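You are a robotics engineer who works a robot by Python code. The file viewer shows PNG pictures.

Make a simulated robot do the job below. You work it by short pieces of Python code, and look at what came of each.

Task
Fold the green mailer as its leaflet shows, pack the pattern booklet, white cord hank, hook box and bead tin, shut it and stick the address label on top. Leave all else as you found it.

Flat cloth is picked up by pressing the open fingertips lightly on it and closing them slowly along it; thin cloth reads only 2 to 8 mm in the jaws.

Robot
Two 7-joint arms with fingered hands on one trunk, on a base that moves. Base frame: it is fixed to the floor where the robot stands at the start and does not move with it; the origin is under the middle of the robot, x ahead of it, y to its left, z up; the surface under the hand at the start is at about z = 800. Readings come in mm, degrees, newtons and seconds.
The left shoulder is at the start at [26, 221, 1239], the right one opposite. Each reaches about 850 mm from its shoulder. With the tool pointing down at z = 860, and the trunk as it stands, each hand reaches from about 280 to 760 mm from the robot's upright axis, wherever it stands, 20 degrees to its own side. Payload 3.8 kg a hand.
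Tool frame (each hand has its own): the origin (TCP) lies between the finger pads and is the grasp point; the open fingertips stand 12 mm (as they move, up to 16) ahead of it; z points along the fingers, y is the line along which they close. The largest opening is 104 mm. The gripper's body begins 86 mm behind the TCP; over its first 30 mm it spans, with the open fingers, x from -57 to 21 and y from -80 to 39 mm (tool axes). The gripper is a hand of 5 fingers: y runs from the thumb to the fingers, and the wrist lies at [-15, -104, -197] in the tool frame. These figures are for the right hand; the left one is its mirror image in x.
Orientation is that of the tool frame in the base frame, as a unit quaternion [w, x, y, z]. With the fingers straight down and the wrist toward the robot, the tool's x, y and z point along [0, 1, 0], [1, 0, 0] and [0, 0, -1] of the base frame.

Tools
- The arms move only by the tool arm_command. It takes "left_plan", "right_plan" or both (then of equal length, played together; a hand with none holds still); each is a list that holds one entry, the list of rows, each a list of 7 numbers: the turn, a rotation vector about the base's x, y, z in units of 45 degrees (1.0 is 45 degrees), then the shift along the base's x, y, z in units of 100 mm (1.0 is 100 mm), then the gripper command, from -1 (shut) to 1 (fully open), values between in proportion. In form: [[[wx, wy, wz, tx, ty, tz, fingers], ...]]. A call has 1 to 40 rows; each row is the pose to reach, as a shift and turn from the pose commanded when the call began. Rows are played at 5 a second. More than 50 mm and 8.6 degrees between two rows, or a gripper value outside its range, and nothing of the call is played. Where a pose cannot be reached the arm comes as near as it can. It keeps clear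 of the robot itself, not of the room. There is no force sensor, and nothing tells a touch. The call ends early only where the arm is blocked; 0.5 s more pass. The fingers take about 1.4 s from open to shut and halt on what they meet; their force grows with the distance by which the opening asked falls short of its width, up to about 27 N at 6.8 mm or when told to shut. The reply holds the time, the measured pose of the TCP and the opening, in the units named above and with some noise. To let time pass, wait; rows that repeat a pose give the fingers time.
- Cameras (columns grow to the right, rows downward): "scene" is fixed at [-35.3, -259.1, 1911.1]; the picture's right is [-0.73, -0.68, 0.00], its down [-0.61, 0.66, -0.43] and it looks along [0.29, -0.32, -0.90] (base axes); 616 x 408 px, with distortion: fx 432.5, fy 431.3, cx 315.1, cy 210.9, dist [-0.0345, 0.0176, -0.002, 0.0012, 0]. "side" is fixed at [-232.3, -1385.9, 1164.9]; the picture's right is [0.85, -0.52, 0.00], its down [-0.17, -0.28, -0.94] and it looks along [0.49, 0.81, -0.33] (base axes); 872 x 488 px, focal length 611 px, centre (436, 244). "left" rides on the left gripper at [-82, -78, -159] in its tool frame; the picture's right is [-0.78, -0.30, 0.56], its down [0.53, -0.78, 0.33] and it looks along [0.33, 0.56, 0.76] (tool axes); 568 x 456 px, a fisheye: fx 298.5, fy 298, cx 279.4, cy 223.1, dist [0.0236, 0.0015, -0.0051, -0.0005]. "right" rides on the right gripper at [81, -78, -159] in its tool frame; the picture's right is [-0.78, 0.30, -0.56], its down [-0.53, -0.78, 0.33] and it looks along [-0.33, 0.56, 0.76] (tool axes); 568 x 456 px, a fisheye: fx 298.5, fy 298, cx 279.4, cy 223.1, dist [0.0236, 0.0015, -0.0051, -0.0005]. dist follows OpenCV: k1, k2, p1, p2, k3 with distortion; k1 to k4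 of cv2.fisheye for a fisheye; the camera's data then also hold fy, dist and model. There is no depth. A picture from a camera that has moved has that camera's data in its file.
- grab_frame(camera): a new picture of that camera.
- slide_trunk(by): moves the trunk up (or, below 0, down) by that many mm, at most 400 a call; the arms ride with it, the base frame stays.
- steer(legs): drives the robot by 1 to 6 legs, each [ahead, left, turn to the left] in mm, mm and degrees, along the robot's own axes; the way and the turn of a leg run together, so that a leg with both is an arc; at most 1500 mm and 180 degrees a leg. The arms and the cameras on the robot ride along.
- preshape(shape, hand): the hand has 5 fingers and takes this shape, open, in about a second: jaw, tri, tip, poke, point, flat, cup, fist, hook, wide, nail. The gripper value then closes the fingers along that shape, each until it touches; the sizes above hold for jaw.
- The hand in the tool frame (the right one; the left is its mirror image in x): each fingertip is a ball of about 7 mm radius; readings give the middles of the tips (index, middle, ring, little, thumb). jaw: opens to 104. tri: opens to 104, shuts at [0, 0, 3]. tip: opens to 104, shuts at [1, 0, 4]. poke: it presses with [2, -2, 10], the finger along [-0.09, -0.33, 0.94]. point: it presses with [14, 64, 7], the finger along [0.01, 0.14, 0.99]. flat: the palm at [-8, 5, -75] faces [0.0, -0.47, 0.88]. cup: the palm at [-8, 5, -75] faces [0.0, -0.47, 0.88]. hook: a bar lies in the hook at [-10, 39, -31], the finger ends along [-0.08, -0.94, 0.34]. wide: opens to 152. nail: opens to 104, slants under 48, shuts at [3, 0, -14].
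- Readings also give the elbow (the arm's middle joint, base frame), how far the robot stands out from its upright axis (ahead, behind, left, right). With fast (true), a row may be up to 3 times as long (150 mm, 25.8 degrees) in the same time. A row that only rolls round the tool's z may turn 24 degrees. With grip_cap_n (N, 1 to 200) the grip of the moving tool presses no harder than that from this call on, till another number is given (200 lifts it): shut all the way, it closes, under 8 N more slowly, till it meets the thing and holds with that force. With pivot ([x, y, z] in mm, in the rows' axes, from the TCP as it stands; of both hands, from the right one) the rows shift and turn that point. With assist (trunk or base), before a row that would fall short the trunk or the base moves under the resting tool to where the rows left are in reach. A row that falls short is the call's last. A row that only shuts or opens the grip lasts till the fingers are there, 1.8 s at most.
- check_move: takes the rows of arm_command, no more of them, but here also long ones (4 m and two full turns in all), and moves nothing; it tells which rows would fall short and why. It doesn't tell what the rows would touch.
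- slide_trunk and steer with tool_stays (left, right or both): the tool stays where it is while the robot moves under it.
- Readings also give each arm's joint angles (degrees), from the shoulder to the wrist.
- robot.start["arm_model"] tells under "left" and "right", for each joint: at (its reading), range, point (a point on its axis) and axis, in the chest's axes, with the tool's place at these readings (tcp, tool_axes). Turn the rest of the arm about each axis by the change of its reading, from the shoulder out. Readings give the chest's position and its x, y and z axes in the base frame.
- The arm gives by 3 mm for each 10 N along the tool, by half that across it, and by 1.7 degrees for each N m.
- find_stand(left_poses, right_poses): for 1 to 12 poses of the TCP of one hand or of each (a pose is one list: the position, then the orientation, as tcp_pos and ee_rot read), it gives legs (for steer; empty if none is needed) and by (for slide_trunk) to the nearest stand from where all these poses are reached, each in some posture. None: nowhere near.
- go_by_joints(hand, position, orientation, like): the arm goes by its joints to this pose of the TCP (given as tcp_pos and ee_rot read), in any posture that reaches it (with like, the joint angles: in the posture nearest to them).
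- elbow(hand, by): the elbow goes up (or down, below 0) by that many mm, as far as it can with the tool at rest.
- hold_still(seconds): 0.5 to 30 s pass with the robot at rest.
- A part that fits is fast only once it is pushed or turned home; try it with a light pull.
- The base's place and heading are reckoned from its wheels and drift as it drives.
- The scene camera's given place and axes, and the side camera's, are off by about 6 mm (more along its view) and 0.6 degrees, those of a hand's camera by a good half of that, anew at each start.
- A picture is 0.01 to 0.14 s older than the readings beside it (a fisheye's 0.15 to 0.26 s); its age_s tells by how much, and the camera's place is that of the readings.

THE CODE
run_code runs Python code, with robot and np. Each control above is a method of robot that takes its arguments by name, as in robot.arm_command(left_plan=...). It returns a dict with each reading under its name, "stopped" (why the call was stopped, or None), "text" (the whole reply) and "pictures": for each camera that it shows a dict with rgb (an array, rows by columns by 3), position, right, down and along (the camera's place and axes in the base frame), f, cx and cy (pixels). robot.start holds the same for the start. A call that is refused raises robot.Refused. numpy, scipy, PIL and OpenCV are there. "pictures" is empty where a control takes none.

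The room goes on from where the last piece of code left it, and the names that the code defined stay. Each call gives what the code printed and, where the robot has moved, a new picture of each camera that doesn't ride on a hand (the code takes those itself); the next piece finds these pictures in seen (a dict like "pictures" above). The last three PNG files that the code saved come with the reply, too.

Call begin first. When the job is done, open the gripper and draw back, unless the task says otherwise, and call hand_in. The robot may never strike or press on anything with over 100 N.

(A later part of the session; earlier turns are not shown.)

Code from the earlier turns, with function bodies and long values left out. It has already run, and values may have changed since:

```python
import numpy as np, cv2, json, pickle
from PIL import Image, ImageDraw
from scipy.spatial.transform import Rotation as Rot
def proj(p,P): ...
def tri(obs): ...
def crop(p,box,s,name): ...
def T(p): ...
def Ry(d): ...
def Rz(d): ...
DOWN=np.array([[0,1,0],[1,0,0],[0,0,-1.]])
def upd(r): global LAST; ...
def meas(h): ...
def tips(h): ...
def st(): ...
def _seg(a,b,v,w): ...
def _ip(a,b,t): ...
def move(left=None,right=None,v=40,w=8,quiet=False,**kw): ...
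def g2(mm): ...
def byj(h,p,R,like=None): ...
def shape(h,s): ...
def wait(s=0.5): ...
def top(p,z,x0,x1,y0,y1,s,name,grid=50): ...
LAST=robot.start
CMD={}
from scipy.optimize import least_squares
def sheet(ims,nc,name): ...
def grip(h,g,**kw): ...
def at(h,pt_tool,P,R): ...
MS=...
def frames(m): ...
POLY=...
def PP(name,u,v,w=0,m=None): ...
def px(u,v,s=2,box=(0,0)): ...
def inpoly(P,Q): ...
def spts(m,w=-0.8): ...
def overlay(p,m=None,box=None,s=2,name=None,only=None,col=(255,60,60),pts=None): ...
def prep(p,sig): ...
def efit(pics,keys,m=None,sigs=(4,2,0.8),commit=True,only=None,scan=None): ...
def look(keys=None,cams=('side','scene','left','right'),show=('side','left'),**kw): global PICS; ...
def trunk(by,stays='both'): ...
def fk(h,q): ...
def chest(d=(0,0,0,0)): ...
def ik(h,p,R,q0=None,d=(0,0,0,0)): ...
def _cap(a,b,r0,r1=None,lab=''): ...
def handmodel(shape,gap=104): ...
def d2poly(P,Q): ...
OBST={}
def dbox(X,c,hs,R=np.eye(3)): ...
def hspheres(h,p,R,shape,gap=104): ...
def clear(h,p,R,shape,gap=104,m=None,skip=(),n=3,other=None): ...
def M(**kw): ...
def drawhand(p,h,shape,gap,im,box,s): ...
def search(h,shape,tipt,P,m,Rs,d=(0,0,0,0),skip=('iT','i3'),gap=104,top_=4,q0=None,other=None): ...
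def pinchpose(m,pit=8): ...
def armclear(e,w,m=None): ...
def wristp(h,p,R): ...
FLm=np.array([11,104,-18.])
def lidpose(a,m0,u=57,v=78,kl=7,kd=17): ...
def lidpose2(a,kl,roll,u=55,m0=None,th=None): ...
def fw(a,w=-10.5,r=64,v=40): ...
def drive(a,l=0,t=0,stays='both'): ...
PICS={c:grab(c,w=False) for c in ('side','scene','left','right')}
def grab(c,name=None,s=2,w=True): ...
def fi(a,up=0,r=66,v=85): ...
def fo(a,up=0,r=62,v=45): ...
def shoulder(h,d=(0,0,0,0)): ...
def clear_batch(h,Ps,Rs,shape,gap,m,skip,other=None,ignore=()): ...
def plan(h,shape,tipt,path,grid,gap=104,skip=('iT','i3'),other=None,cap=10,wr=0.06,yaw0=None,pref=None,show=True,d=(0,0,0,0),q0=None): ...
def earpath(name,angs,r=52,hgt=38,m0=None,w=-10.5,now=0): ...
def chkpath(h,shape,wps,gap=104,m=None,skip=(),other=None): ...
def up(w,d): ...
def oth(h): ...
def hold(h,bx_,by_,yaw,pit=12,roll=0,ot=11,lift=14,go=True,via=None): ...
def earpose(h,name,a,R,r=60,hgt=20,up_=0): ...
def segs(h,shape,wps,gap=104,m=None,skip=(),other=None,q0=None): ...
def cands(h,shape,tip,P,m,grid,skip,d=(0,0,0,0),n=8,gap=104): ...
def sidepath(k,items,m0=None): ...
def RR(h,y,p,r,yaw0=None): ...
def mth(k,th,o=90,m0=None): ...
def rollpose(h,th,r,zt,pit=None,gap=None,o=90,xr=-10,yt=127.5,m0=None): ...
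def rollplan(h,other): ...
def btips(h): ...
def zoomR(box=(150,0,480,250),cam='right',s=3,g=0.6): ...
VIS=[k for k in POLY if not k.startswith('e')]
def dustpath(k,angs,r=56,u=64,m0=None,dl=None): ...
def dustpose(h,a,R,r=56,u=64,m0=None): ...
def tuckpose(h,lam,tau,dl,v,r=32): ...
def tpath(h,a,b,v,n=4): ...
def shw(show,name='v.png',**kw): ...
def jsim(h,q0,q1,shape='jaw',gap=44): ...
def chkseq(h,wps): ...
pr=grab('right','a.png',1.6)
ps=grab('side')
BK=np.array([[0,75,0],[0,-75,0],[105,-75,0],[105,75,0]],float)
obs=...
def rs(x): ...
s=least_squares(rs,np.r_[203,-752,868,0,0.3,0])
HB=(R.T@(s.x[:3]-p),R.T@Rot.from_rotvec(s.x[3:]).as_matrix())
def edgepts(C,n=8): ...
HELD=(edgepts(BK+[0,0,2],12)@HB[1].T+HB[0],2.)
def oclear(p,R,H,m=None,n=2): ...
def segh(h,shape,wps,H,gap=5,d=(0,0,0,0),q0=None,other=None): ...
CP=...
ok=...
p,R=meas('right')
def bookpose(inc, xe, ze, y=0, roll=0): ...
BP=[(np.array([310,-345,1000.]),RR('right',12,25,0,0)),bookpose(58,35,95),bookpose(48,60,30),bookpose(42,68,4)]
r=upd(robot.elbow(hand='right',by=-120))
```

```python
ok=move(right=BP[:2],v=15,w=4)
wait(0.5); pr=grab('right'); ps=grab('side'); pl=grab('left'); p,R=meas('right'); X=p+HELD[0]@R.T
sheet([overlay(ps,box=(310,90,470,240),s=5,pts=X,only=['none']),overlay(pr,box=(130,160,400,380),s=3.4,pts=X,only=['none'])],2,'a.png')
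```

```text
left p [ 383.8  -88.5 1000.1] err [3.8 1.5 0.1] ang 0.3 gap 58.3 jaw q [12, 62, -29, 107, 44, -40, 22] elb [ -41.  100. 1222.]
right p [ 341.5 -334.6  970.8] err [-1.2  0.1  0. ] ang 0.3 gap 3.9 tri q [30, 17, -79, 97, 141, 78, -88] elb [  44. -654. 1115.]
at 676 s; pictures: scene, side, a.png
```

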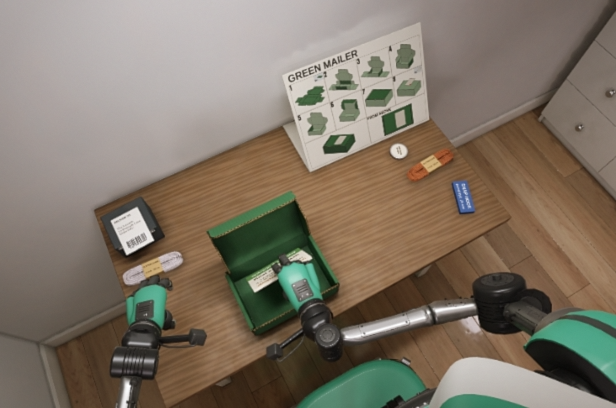

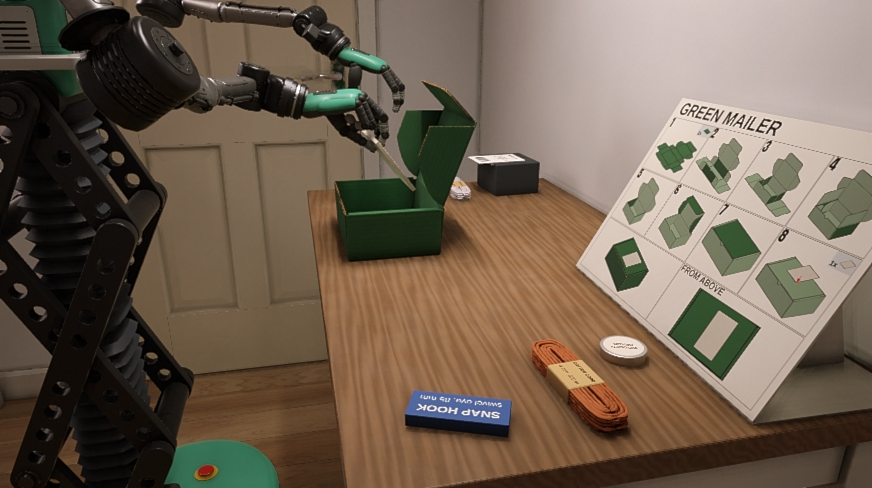

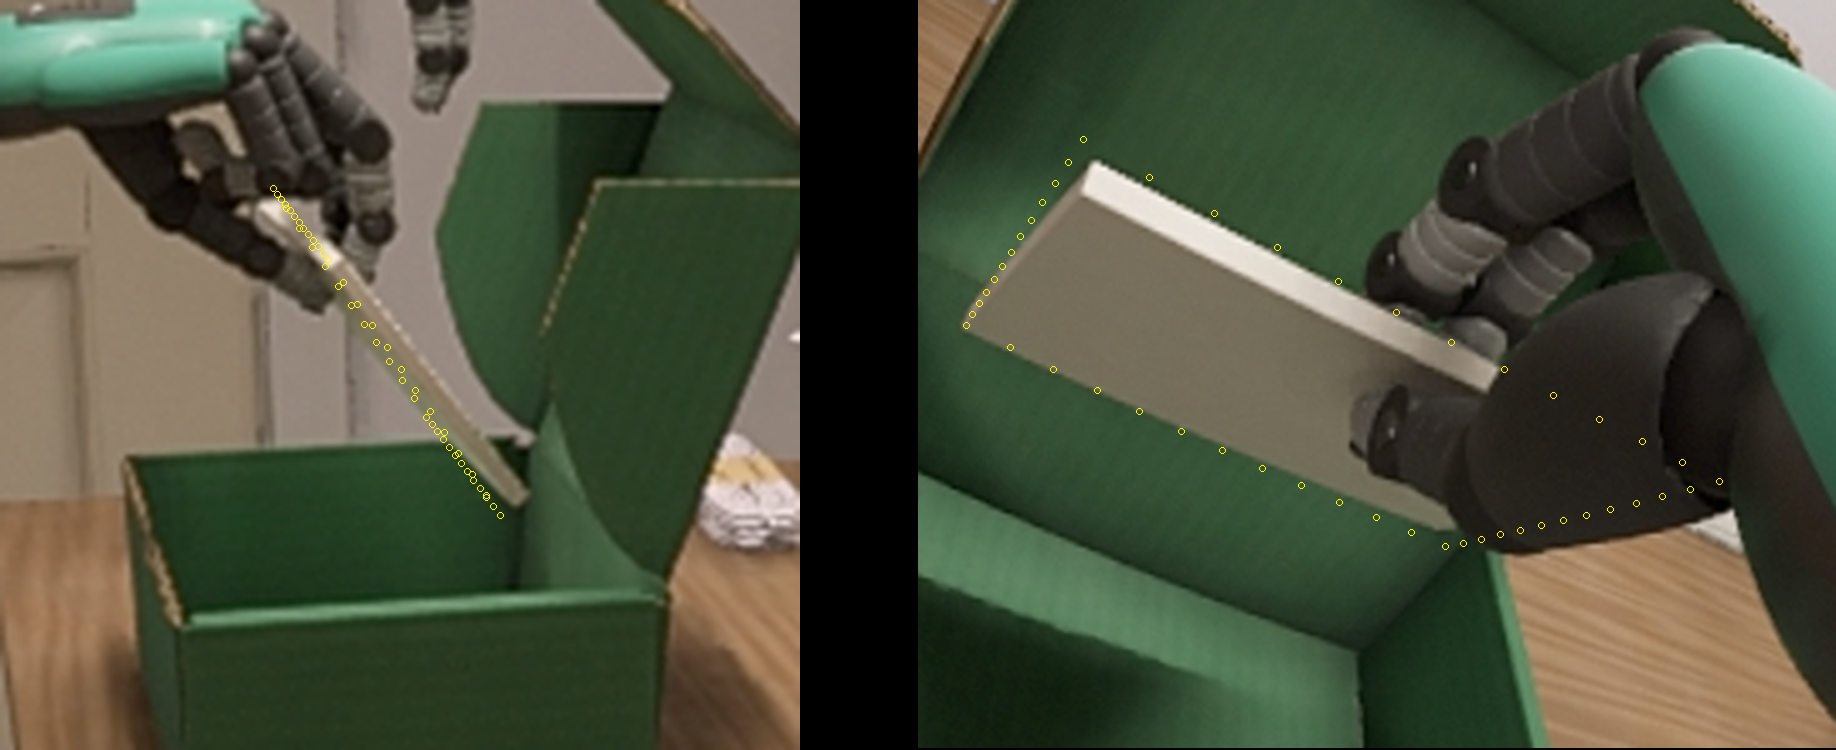

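```python
obs=[(pr,px(164,193,3.4,(130,160)),BK[0]),(pr,px(44,322,3.4,(130,160)),BK[3]),(pr,px(532,530,3.4,(130,160)),BK[2]),(ps,px(519,508,5,(310,90)),BK[2]),(ps,px(254,212,5,(310,90)),BK[0]),(pr,px(177,162,3.4,(130,160)),BK[0]+[0,0,5])]
x0=np.r_[p+R@HB[0],Rot.from_matrix(R@HB[1]).as_rotvec()]
s=least_squares(rs,x0); print(s.x[:3].round(1),np.degrees(s.x[3:]).round(1),s.fun.round(1))
HB=(R.T@(s.x[:3]-p),R.T@Rot.from_rotvec(s.x[3:]).as_matrix()); print(HB[0].round(1),HB[1].round(2))
HELD=(edgepts(BK+[0,0,2],12)@HB[1].T+HB[0],2.)
BP=[bookpose(52,55,40),bookpose(48,68,12),bookpose(46,69,2)]
segh('right','tip',BP,HELD)
for w in BP: print(np.round(Rot.from_matrix(w[1]@DOWN.T).as_euler('ZYX',degrees=True)))
# laying down on the thumb
def thumbpose(x,z,pit,gap):
    R=RR('right',0,pit,0); o=gap/104; T_=np.array([0,-8-51*o,3+4*4*o*(1-o)]); return PP('base',x,0,z)-R@T_,R,g2(gap)
Rb,pb=frames(MS)['base']; print((BP[-1][0]+BP[-1][1]@[0,-9,3]-pb)@Rb)
for a in ((-3,55,35,25),(-15,42,25,35),(-24,28,15,35),(-30,18,10,35),(-44,16,5,35)):
    w=thumbpose(*a); print(a,clear('right',w[0],w[1],'tip',a[3],n=3),ik('right',*w[:2])[0].round())
```

```text
[ 331.6 -337.4  985.2] [-1.1 53.   2.4] [-0.1 -0.6  1.8  0.7 -1.2 -0.5 -0.1  0.4 -0.5 -2.2 -0.5  0.8]
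[ -2.7  -0.2 -17.2] [[ 0.03  0.99  0.11]
 [ 0.04 -0.11  0.99]
 [ 1.   -0.02 -0.04]]
  [357, -332, 912] (50.6, 'F', 't1') (18.2, 'Bk') [29, 11, -81, 81, 136, 74, -78] e0 [43, -623, 1109]
  [365, -332, 880] (26.7, 'F', 't1') (4.1, 'Bk') [29, 7, -84, 69, 130, 72, -69] e0 [42, -603, 1107]
  [364, -332, 868] (15.4, 'F', 't1') (1.4, 'base') [29, 5, -85, 64, 127, 72, -64] e0 [39, -593, 1105]
[ -8. -36.   3.]
[ -9. -40.   4.]
[ -9. -42.   4.]
[ 3.23793022  3.25402095 56.80119868]
(-3, 55, 35, 25) [(27.3, 'F', 't1'), (43.3, 'Bk', 'iT'), (43.3, 'lid', 'iT')] [ 31.  11. -84.  74. 135.  66. -76.]
(-15, 42, 25, 35) [(24.2, 'F', 't1'), (38.0, 'base', 'tT'), (41.3, 'table', 'tT')] [ 31.  11. -80.  76. 147.  63. -85.]
(-24, 28, 15, 35) [(21.5, 'F', 't1'), (24.3, 'base', 'tT'), (27.6, 'table', 'tT')] [ 30.  10. -75.  75. 159.  61. -95.]
(-30, 18, 10, 35) [(14.3, 'base', 'tT'), (17.6, 'table', 'tT'), (18.9, 'F', 't1')] [  28.    8.  -70.   73.  162.   59. -102.]
(-44, 16, 5, 35) [(9.8, 'F', 't1'), (12.4, 'base', 'tT'), (15.7, 'table', 'tT')] [  21.    5.  -59.   74.  162.   59. -113.]
at 676 s; pictures: none, as the robot has not moved
```

```python
ok=move(right=BP,v=10,w=4)
def thumbpose(x,z,pit,gap,yaw=-8):
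    R=RR('right',yaw,pit,2); o=gap/104; T_=np.array([0,-8-51*o,3+4*4*o*(1-o)]); return PP('base',x,2,z)-R@T_,R,g2(gap)
LD=[(3,56,42,14),(0,53,38,28),(-12,40,32,38),(-22,27,26,44),(-28,16,22,48),(-42,14,20,48)]
for a in LD:
    w=thumbpose(*a); print(a,clear('right',w[0],w[1],'tip',a[3],n=2),ik('right',*w[:2])[0].round())
print(chkseq('right',[thumbpose(*a) for a in LD])[:200]); print(btips('right')[[0,1,4]].tolist())
grab('right','a.png',1.6)
```

```text
left p [ 383.8  -88.6 1000.2] err [3.8 1.4 0.2] ang 0.3 gap 58.3 jaw q [12, 62, -29, 107, 44, -40, 22] elb [ -41.  100. 1222.]
right p [ 363.8 -332.3  870.9] err [-0.3 -0.2  2.6] ang 0.3 gap 4.4 tri q [28, 5, -84, 65, 126, 72, -65] elb [  37. -593. 1107.]
(3, 56, 42, 14) [(19.4, 'F', 't1'), (47.1, 'Bk', 'iT')] [ 28.   4. -84.  64. 126.  73. -67.]
(0, 53, 38, 28) [(25.3, 'F', 't1'), (39.2, 'Bk', 'iT')] [ 29.   6. -82.  67. 131.  71. -71.]
(-12, 40, 32, 38) [(19.0, 'F', 't1'), (36.0, 'base', 'tT')] [ 28.   7. -80.  69. 136.  69. -75.]
(-22, 27, 26, 44) [(13.5, 'F', 't1'), (23.4, 'base', 'tT')] [ 26.   7. -76.  70. 141.  66. -80.]
(-28, 16, 22, 48) [(11.2, 'F', 't1'), (12.6, 'base', 'tT')] [ 26.   6. -74.  69. 144.  64. -83.]
(-42, 14, 20, 48) [(0.3, 'F', 't1'), (10.7, 'base', 'tT')] [ 26.   7. -75.  72. 147.  66. -84.]
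every row is in reach
right fingertips at the last pose, as now bent (base frame): [[231.0, -422.0, 836.0], [224.0, -437.0, 836.0], [185.0, -437.0, 895.0], [177.0, -447.0, 899.0], [216.0, -422.0, 832.
[[16.4, 8.2, 71.3], [14.7, -8.9, 70.4], [5.2, 2.7, 62.5]]
at 679 s; pictures: scene, side, a.png
```

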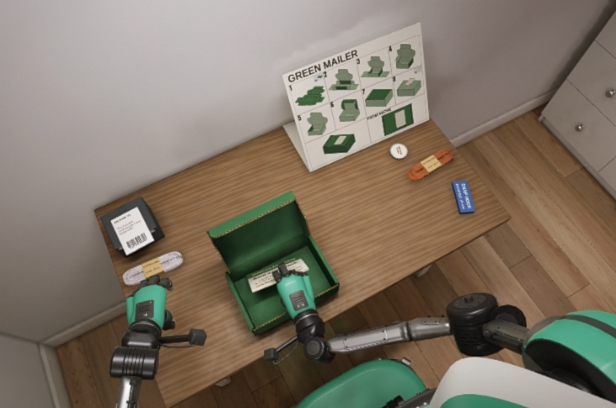

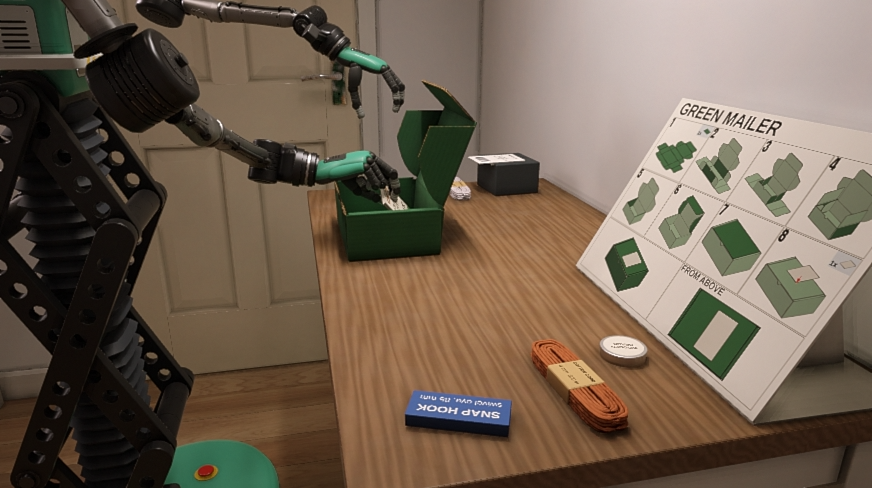

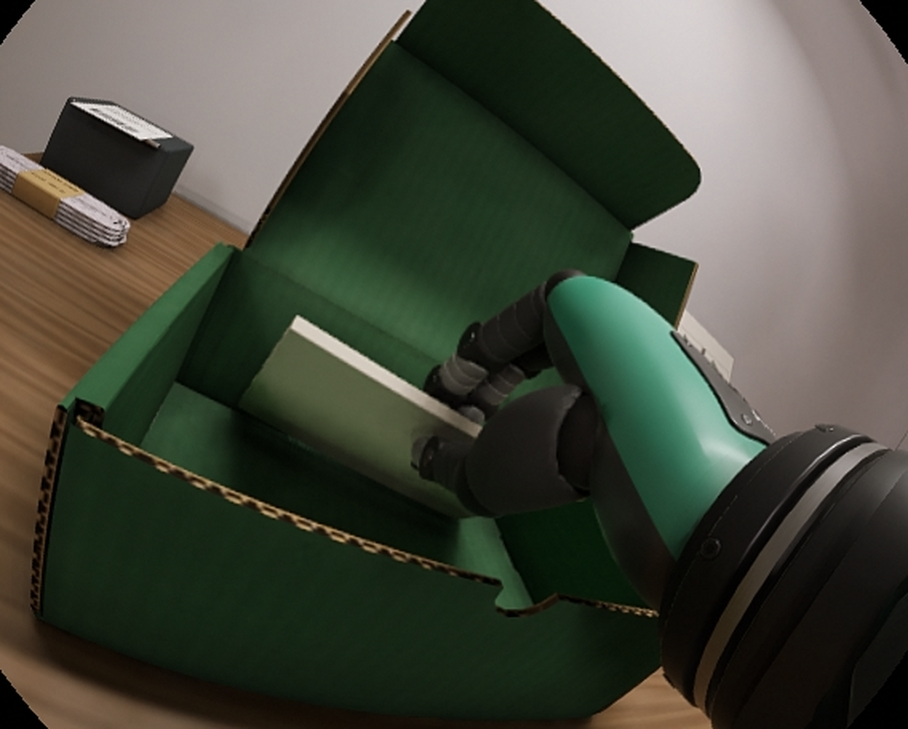

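```python
LD[-1]=(-43,13,14,48); LD[-2]=(-28,15,20,48)
ok=move(right=[up(CMD['right'],[0,0,-4])],v=4,quiet=True)
ok=ok and move(right=[thumbpose(*a) for a in LD[:3]],v=4,w=2,quiet=True)
pa=grab('right')
ok=ok and move(right=[thumbpose(*a) for a in LD[3:]],v=4,w=2)
pb_=grab('right')
sheet([Image.fromarray((255*(p['rgb']/255.)**0.7).astype(np.uint8)).resize((908,729),Image.LANCZOS) for p in (pa,pb_)],2,'a.png')
```

```text
left p [ 383.8  -88.6 1000.2] err [3.8 1.4 0.2] ang 0.3 gap 58.3 jaw q [12, 62, -30, 107, 43, -40, 22] elb [ -41.  100. 1222.]
right p [ 339.5 -335.2  831. ] err [-2.3  1.3  0.3] ang 0.1 gap 46.4 tri q [28, 8, -74, 72, 156, 65, -88] elb [  41. -608. 1102.]
at 686 s; pictures: scene, side, a.png
```

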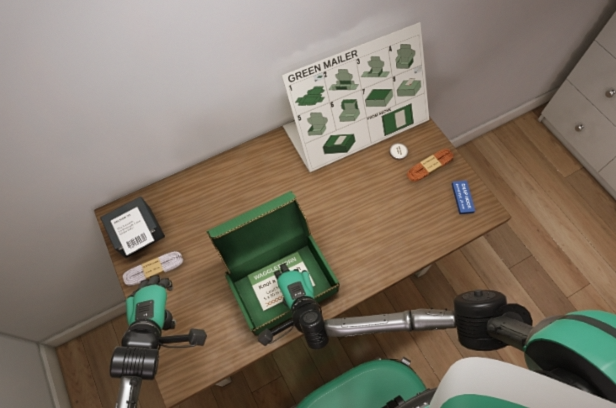

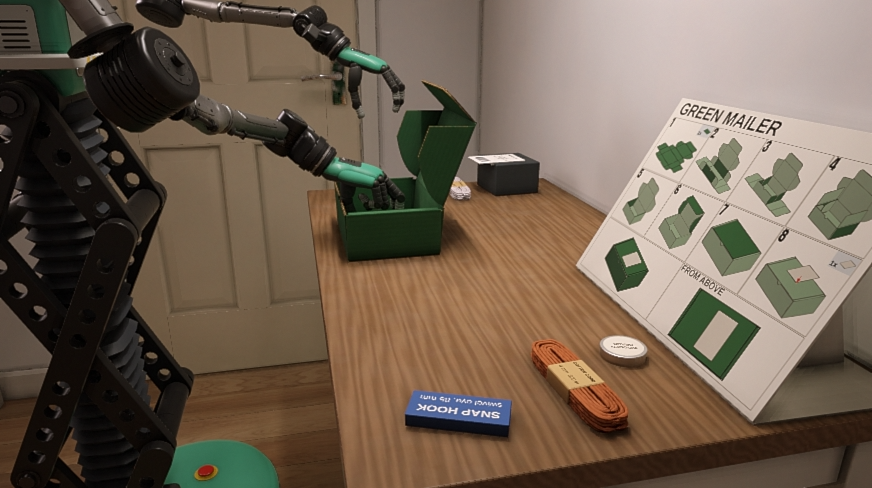

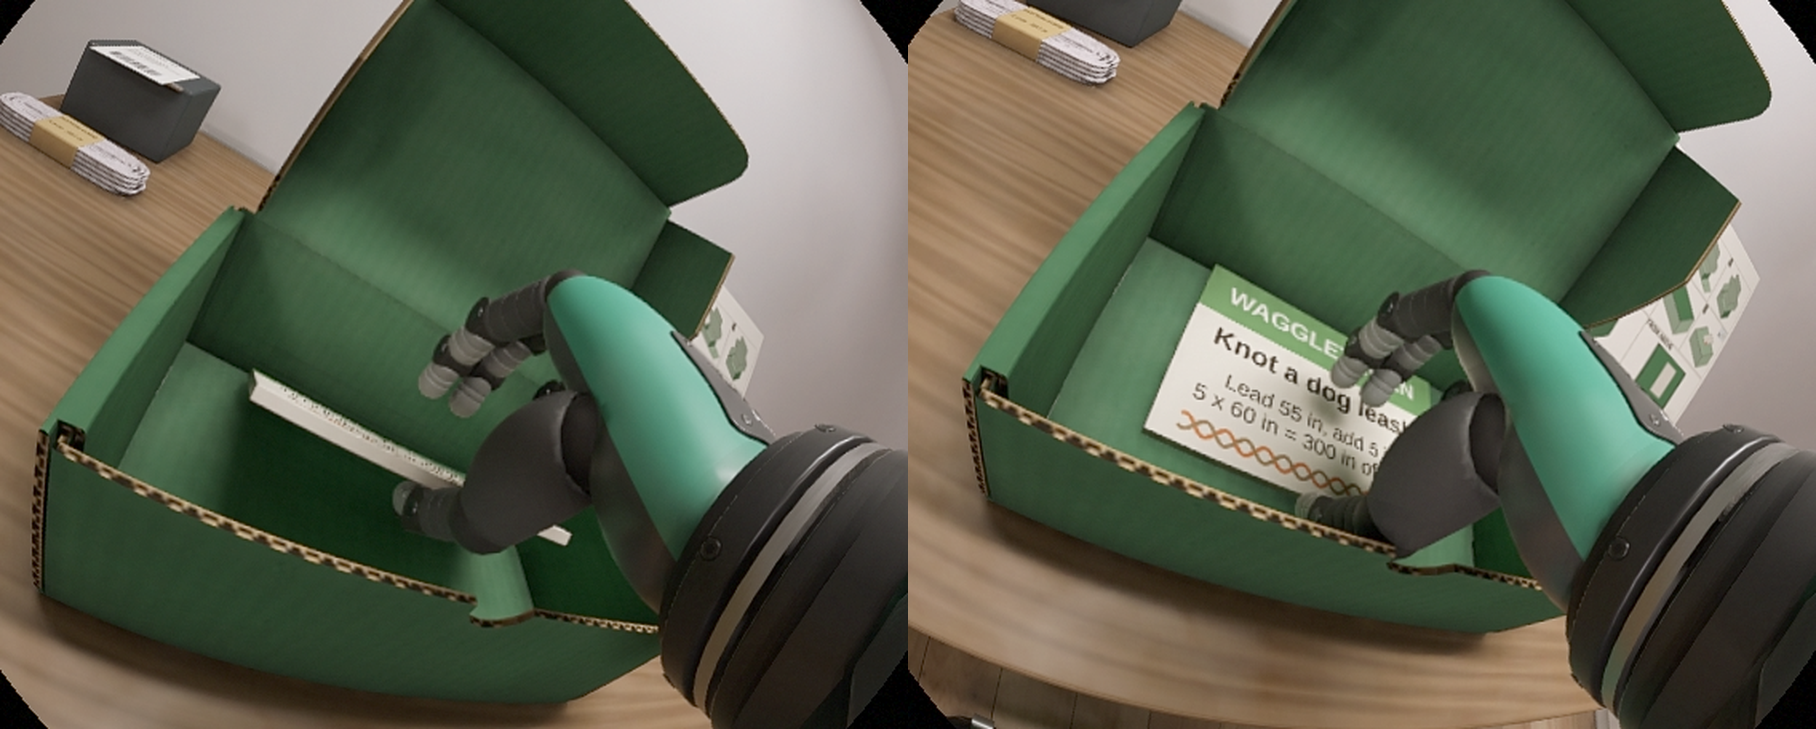

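```python
wps=[thumbpose(-30,30,22,48),(np.array([345,-335,920.]),RR('right',-5,30,0)),(np.array([335,-345,985.]),RR('right',0,35,0)),(np.array([325,-500,985.]),RR('right',-5,42,0)),(np.array([350,-680,980.]),RR('right',-15,42,0))]
segs('right','tip',wps,gap=48); print(chkseq('right',wps)[:150])
```

```text
[352, -336, 852] (8.1, 'F', 't1') [28, 8, -76, 73, 147, 67, -83] e0 (120.4, 'F')
  [345, -335, 920] (15.2, 'F', 't1') [28, 13, -78, 87, 142, 75, -88] e0 (170.2, 'F')
  [335, -345, 985] (41.6, 'F', 'tT') [30, 21, -78, 102, 141, 76, -93] e0 (220.0, 'F')
  [325, -500, 985] (45.7, 'dR', 'iT') [18, 44, -70, 115, 129, 70, -82] e0 (215.9, 'oR')
  [350, -680, 980] (80.0, 'dR', 'iT') [14, 64, -61, 112, 134, 63, -66] e0 (240.7, 'table')
every row is in reach
right fingertips at the last pose, as now bent (base frame): [[149.0, -761.0, 999.0], [139.0, -776.0, 999.0], [73.0, -752.0, 101
at 686 s; pictures: scene, side
```

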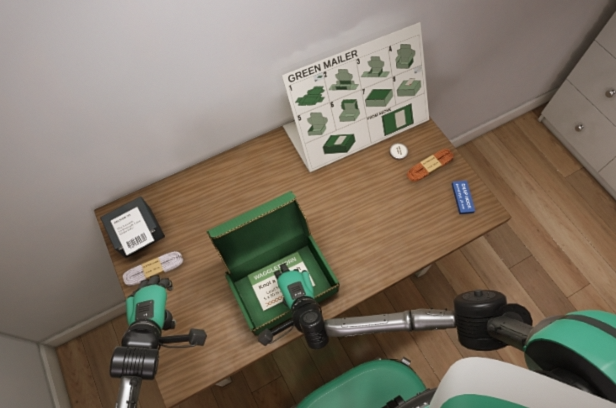

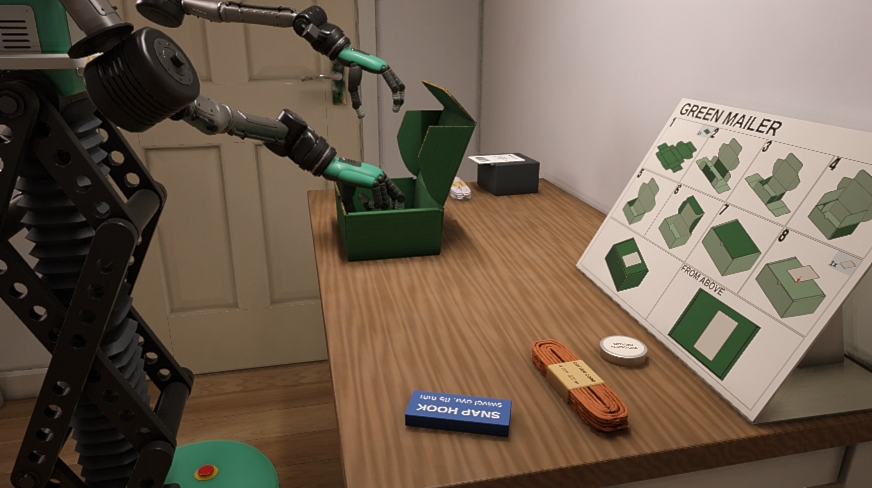

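```python
ok=move(right=wps,v=25,w=5)
q0=LAST['right_joint angles']
for wt in ((np.array([330,-760,1000.]),RR('right',0,10,0)),(np.array([360,-760,1030.]),RR('right',0,20,0))):
    q,e,_=ik('right',*wt,[5,20,0,100,10,-70,0]); print(q.round(),e); print(jsim('right',q0,q,'jaw',48))
```

```text
left p [ 383.7  -88.8 1000.3] err [3.7 1.2 0.3] ang 0.3 gap 58.3 jaw q [12, 62, -30, 107, 43, -40, 22] elb [ -43.   98. 1225.]
right p [ 348.3 -678.2  980.5] err [-1.7  1.8  0.5] ang 0.4 gap 46.4 tri q [21, 65, -70, 112, 135, 66, -64] elb [ -40. -849. 1227.]
[ -9.  21.  20. 113.  32. -63.  -9.] 0.0019553370184145287
[([349, -679, 980], (149.0, 'table')), ([380, -616, 1019], (170.0, 'dR')), ([398, -565, 1061], (121.4, 'dR')), ([405, -526, 1098], (96.8, 'dR')), ([407, -500, 1126], (85.8, 'tuck')), ([408, -488, 1143], (85.5, 'tuck')), ([410, -490, 1148], (90.3, 'tuck')), ([413, -506, 1142], (99.5, 'tuck')), ([415, -536, 1126], (112.1, 'tuck')), ([413, -579, 1101], (133.3, 'tuck')), ([401, -634, 1070], (178.3, 'tuck')), ([375, -696, 1035], (214.1, 'table')), ([330, -760, 1000], (184.5, 'table'))]
[ -9.  21.  20. 113.  34. -54. -10.] 0.0024057422939044817
[([349, -679, 980], (149.0, 'table')), ([381, -619, 1020], (172.5, 'dR')), ([399, -570, 1063], (125.9, 'dR')), ([409, -533, 1102], (103.6, 'dR')), ([413, -509, 1134], (91.1, 'tuck')), ([415, -498, 1155], (93.0, 'tuck')), ([417, -500, 1164], (100.1, 'tuck')), ([421, -514, 1163], (109.9, 'tuck')), ([425, -542, 1151], (127.6, 'tuck')), ([425, -583, 1130], (151.7, 'tuck')), ([418, -635, 1101], (186.2, 'tuck')), ([398, -696, 1067], (241.5, 'table')), ([360, -760, 1030], (209.3, 'table'))]
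at 691 s; pictures: scene, side
```

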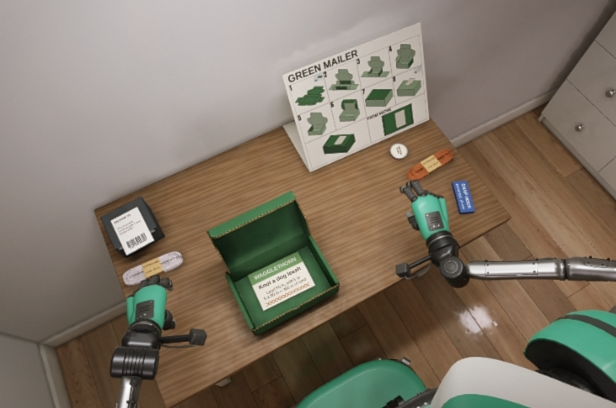

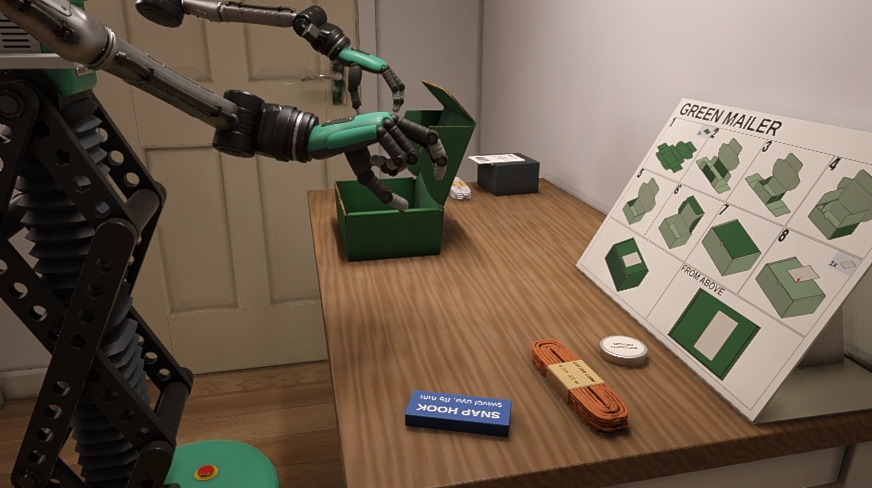

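```python
move(right=[(np.array([350,-790,990.]),RR('right',-15,42,0))],quiet=True)
wt=(np.array([390,-830,1000.]),RR('right',0,10,0)); q,e,_=ik('right',*wt,[5,20,10,100,20,-70,0]); print(q.round(), min(x[1] for x in jsim('right',LAST['right_joint angles'],q,'jaw',48)))
try: byj('right',*wt,like=q)
except robot.Refused as ex: print(ex)
Lw=(np.array([500,-55,930.]),RR('left',0,8,0,0))
segs('left','jaw',[Lw],gap=100)
move(left=[(*Lw,1)],v=25,quiet=True)
trunk(-190)
pl=grab('left'); ps=grab('side'); pc=grab('scene')
sheet([top(pl,822,480,780,-180,60,3,'a.png'),top(pc,822,480,780,-180,60,3,'b.png')],2,'a.png') if False else None
top(pl,822,480,780,-180,60,3,'a.png'); top(pc,822,480,780,-180,60,3,'b.png'); crop(pl,(0,0,568,456),1.6,'c.png')
```

```text
[  6.  27.  20.  93.  38. -61. -18.] (158.6, 'table')
left p [ 383.7  -88.8 1000.2] err [3.7 1.2 0.2] ang 0.3 gap 58.3 jaw q [12, 62, -30, 107, 43, -40, 22] elb [ -43.   98. 1225.]
right p [ 389.4 -830.4  999.2] err [-0.6 -0.4 -0.8] ang 0.2 gap 46.8 tri q [6, 27, 19, 92, 38, -61, -18] elb [ -52. -738. 1112.]
  [500, -55, 930] (90.2, 'tuck', 'cam') [32, 38, -36, 69, 33, -40, 20] e0 (187.9, 'tuck')
None [-241.0, 215.0] []
left p [503.9 -53.4 931.5] err [3.9 1.6 1.5] ang 0.2 gap 96.2 jaw q [43, 51, -26, 97, 42, -67, 24] elb [  72.   64. 1023.]
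right p [ 390.9 -829.2 1001.7] err [0.9 0.8 1.7] ang 0.2 gap 46.8 tri q [22, 39, 25, 110, 45, -89, -6] elb [  11. -791.  961.]
at 703 s; pictures: scene, side, a.png, b.png, c.png
```

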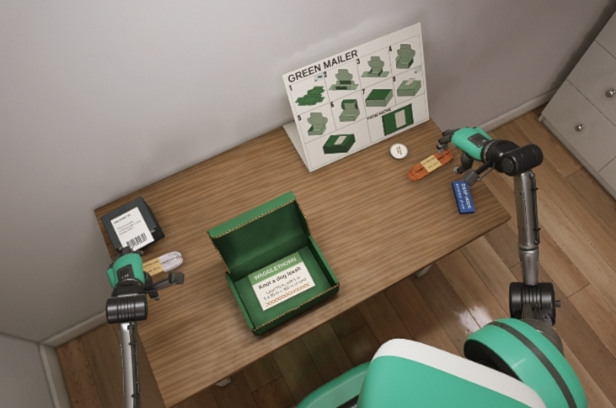

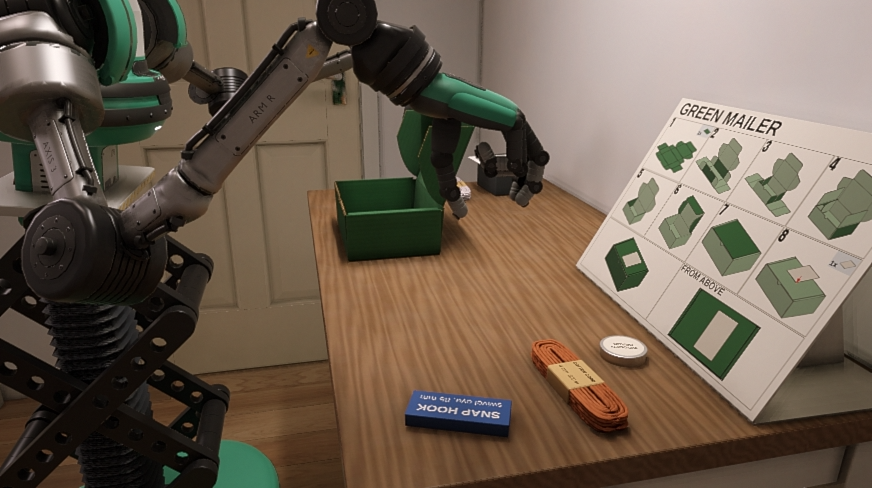

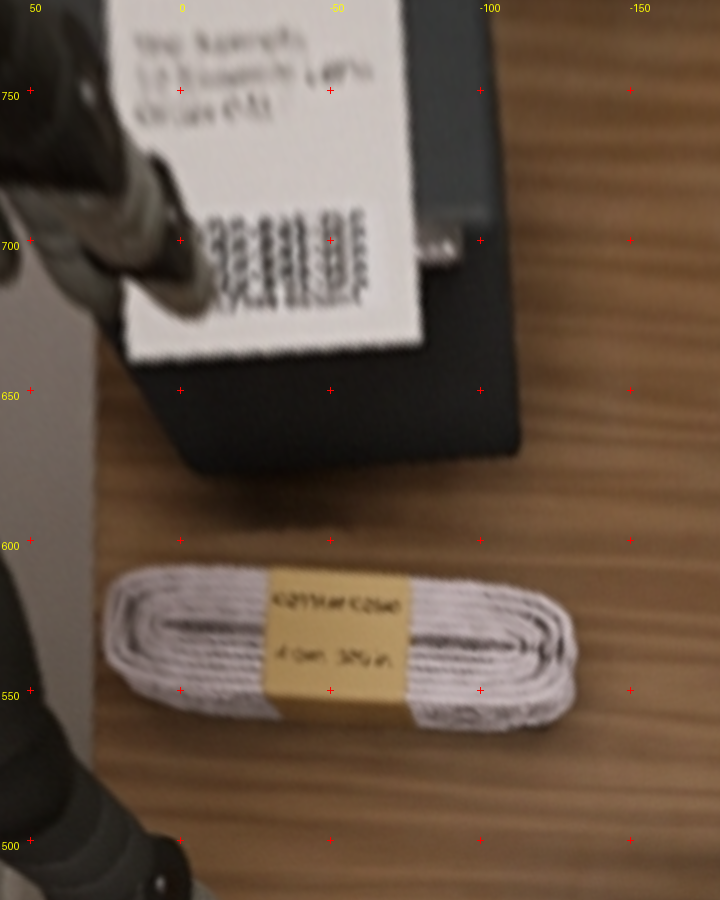

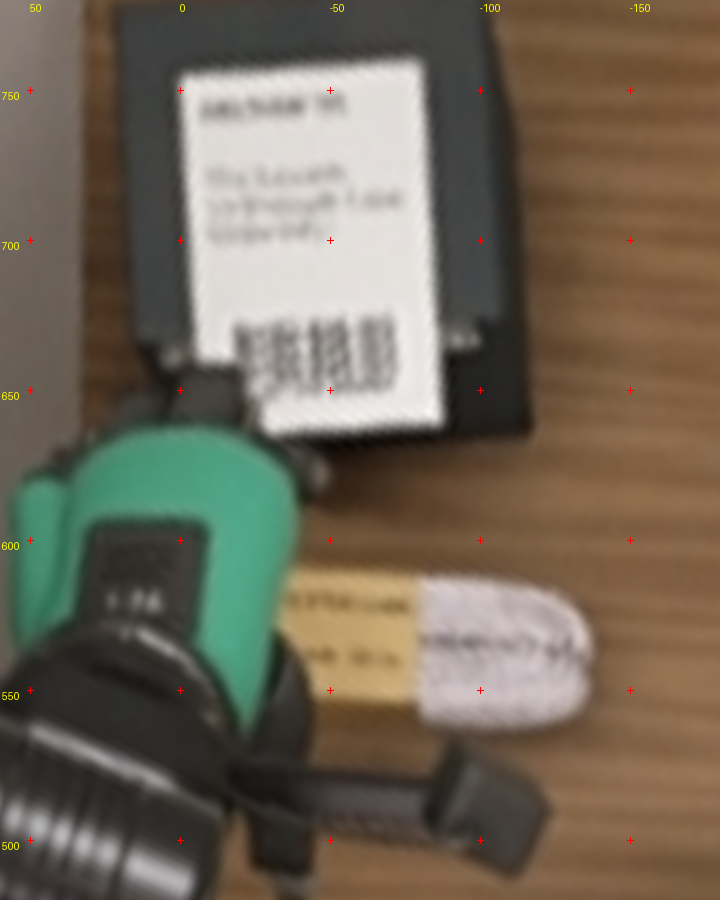

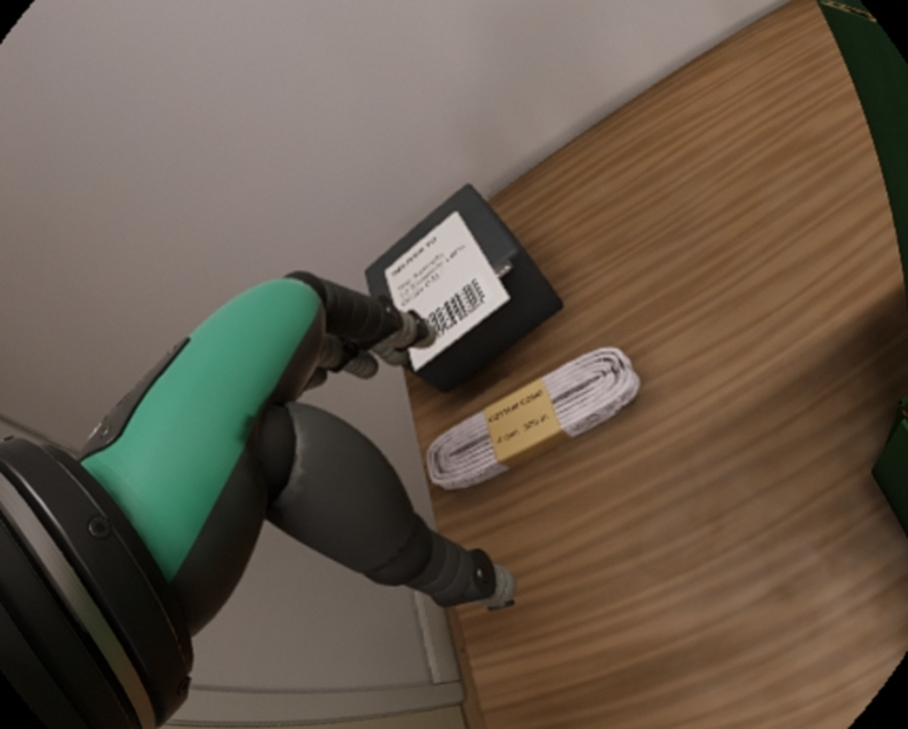

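```python
def fromtop(p,x,y,z): return proj(p,np.array([[x,y,z]],float))[0]
import inspect
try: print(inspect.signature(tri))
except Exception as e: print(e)
def tri2(obs):
    s=least_squares(lambda X:np.concatenate([proj(p,X[None])[0]-uv for p,uv in obs]),[650,-40,870.]); return s.x.round(1),s.fun.round(1)
print(tri2([(pl,fromtop(pl,665.5,-81,822)),(pc,fromtop(pc,638,-88,822))]))
sheet([crop(pl,(220,110,370,260),6,'a.png') if False else Image.fromarray(pl['rgb'][110:260,220:370]).resize((900,900),Image.LANCZOS),Image.fromarray(pc['rgb'][190:270,90:170]).resize((880,880),Image.LANCZOS)],2,'a.png')
```

```text
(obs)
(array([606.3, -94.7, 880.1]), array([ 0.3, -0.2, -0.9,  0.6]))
at 703 s; pictures: a.png
```

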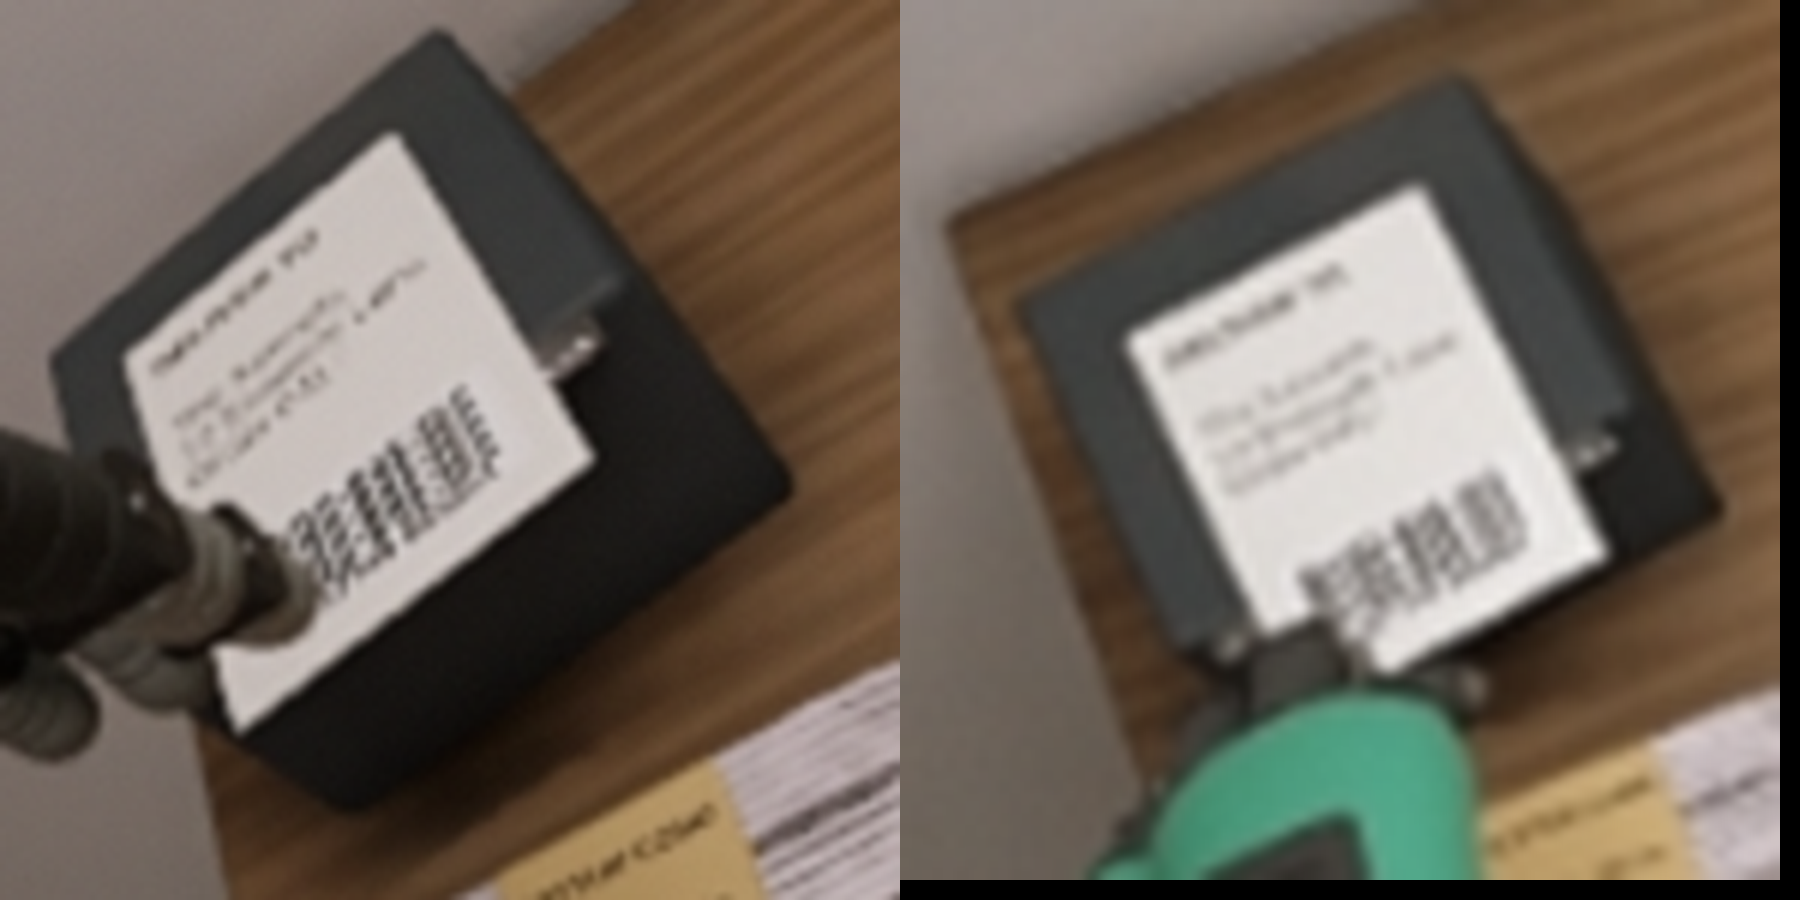

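```python
OBST['label']=(np.array([661,-54,878.]),np.array([56,39,3.]),Rz(3)); OBST['printer']=(np.array([694,-50,838.]),np.array([60,60,38.]),Rz(3))
OBST['hank']=(np.array([568,-54,811.]),np.array([21,79,11.]),Rz(-3))
RF=RR('left',0,10,0,0); w=(at('left',FLm,np.array([570,-54,829.]),RF),RF)
pre=up(w,[-60,0,70]); 
move(left=[(np.array([440,-60,920.]),RF)],quiet=True); shape('left','flat')
segs('left','flat',[pre,up(w,[-8,0,20]),up(w,[0,0,4])])
ok=move(left=[pre,up(w,[-8,0,20]),up(w,[-2,0,6])],v=20,quiet=True); print(tips('left').round().tolist())
ok=ok and move(left=[up(w,[-2,0,-7])],v=6,quiet=True); print(tips('left').round().tolist())
ok=ok and move(left=[up(w,[-57,0,-7])],v=7,quiet=True)
ok=ok and move(left=[up(w,[-57,0,15]),up(w,[-75,0,90])],v=15)
pl=grab('left'); pc=grab('scene'); top(pl,822,420,720,-180,60,3,'a.png'); top(pc,822,420,720,-180,60,3,'b.png')
```

```text
[411, -65, 863] (78.4, 'hank', 'mT') [15, 64, -18, 117, 34, -55, 41] e0 (198.2, 'oL')
  [463, -65, 813] (20.0, 'hank', 'mT') [24, 52, -26, 101, 30, -51, 33] e0 (155.4, 'table')
  [471, -65, 797] (4.0, 'hank', 'mT') [25, 50, -28, 97, 29, -49, 32] e0 (142.2, 'table')
[[560.0, -76.0, 834.0], [574.0, -55.0, 835.0], [565.0, -33.0, 838.0], [538.0, -11.0, 843.0], [519.0, -105.0, 854.0]]
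[[561.0, -75.0, 827.0], [573.0, -53.0, 826.0], [564.0, -32.0, 829.0], [538.0, -9.0, 834.0], [518.0, -104.0, 845.0]]
left p [399.  -63.6 884.2] err [3.3 1.4 1. ] ang 0.2 gap 0.0 flat q [12, 67, -14, 121, 37, -57, 42] elb [ -24.  112. 1046.]
right p [ 391.  -830.2 1000.3] err [ 1.  -0.2  0.3] ang 0.2 gap 46.8 tri q [22, 39, 25, 110, 45, -88, -6] elb [  11. -790.  961.]
at 716 s; pictures: scene, side, a.png, b.png
```

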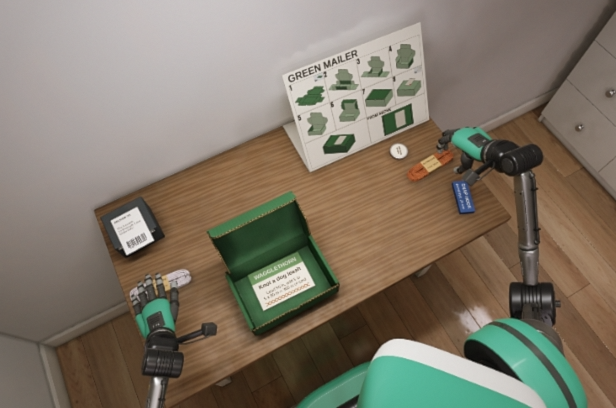

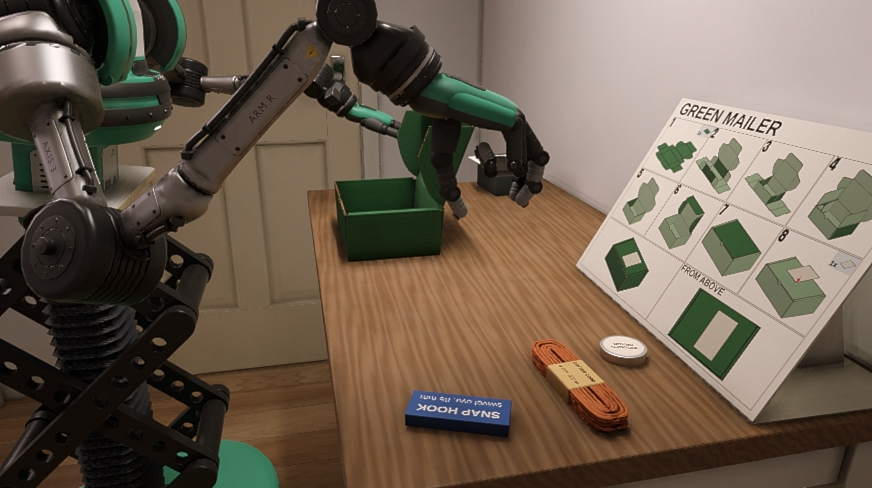

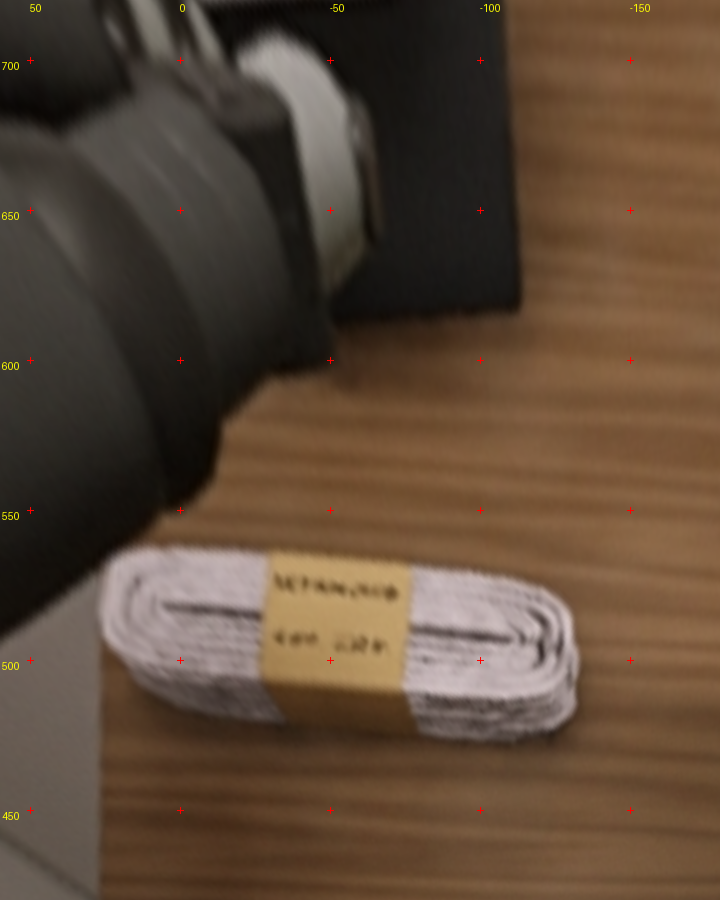

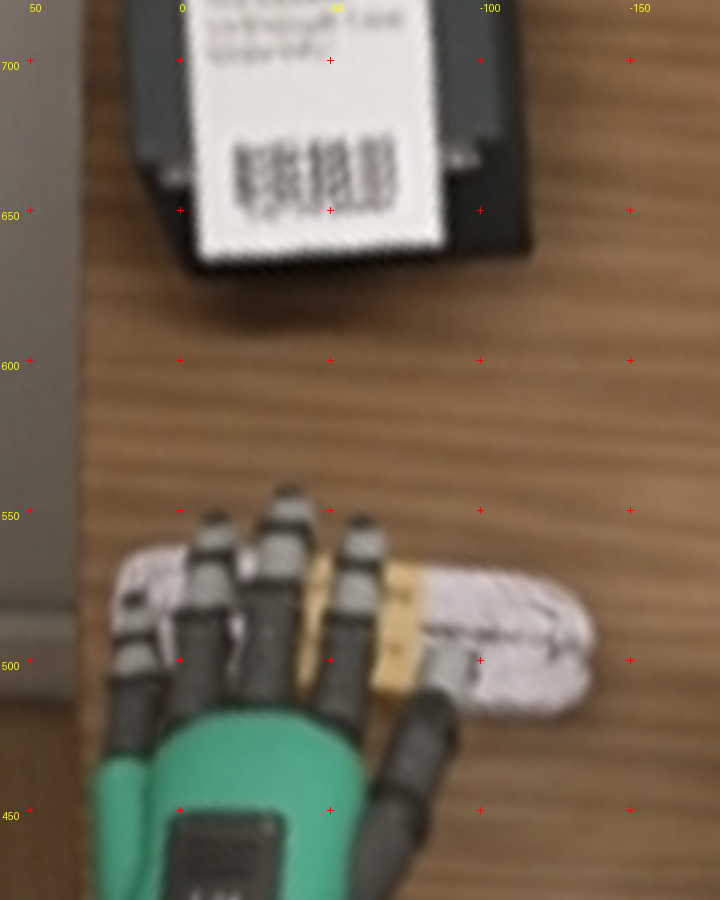

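```python
OBST['hank']=(np.array([512,-54,811.]),np.array([21,79,11.]),Rz(-4.3))
shape('left','tri'); RG=Rz(-4.3)@DOWN; PG=np.array([509.5,-55.5,818.])
segs('left','tip',[(PG+[-15,0,80],RG),(PG,RG)],gap=66)
ok=move(left=[(PG+[-15,0,80],RG,g2(66)),(PG+[0,0,30],RG)],v=25,quiet=True)
ok=ok and move(left=[(PG,RG)],v=10,quiet=True); print(tips('left').round(1).tolist())
grip('left',-1,grip_cap_n=14); print(LAST['left_finger_gap'],tips('left').round(1).tolist())
ok=ok and move(left=[(PG+[0,0,15],RG),(PG+[-20,0,100],RG)],v=12)
pl=grab('left','a.png',1.6)
```

```text
[494, -56, 898] (62.0, 'hank', 'iT') [44, 47, -26, 91, 46, -71, 15] e0 (183.4, 'tuck')
  [510, -56, 818] (7.4, 'hank', 'iT') [41, 42, -29, 81, 43, -61, 13] e0 (163.9, 'table')
[[551.0, -66.6, 814.3], [551.8, -49.0, 814.6], [506.9, -30.4, 873.1], [506.2, -18.7, 879.7], [470.8, -52.2, 814.8]]
37.9 [[534.4, -65.4, 813.5], [536.3, -48.0, 814.9], [506.6, -29.9, 879.9], [507.0, -18.3, 887.0], [481.4, -54.2, 815.3]]
left p [493.2 -52.7 920.8] err [3.7 2.8 2.8] ang 0.2 gap 37.2 tri q [47, 50, -28, 92, 49, -73, 17] elb [  89.   59. 1030.]
right p [ 391.2 -830.2 1000.2] err [ 1.2 -0.2  0.2] ang 0.2 gap 46.8 tri q [22, 39, 25, 110, 45, -89, -6] elb [   9. -789.  958.]
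at 725 s; pictures: scene, side, a.png
```

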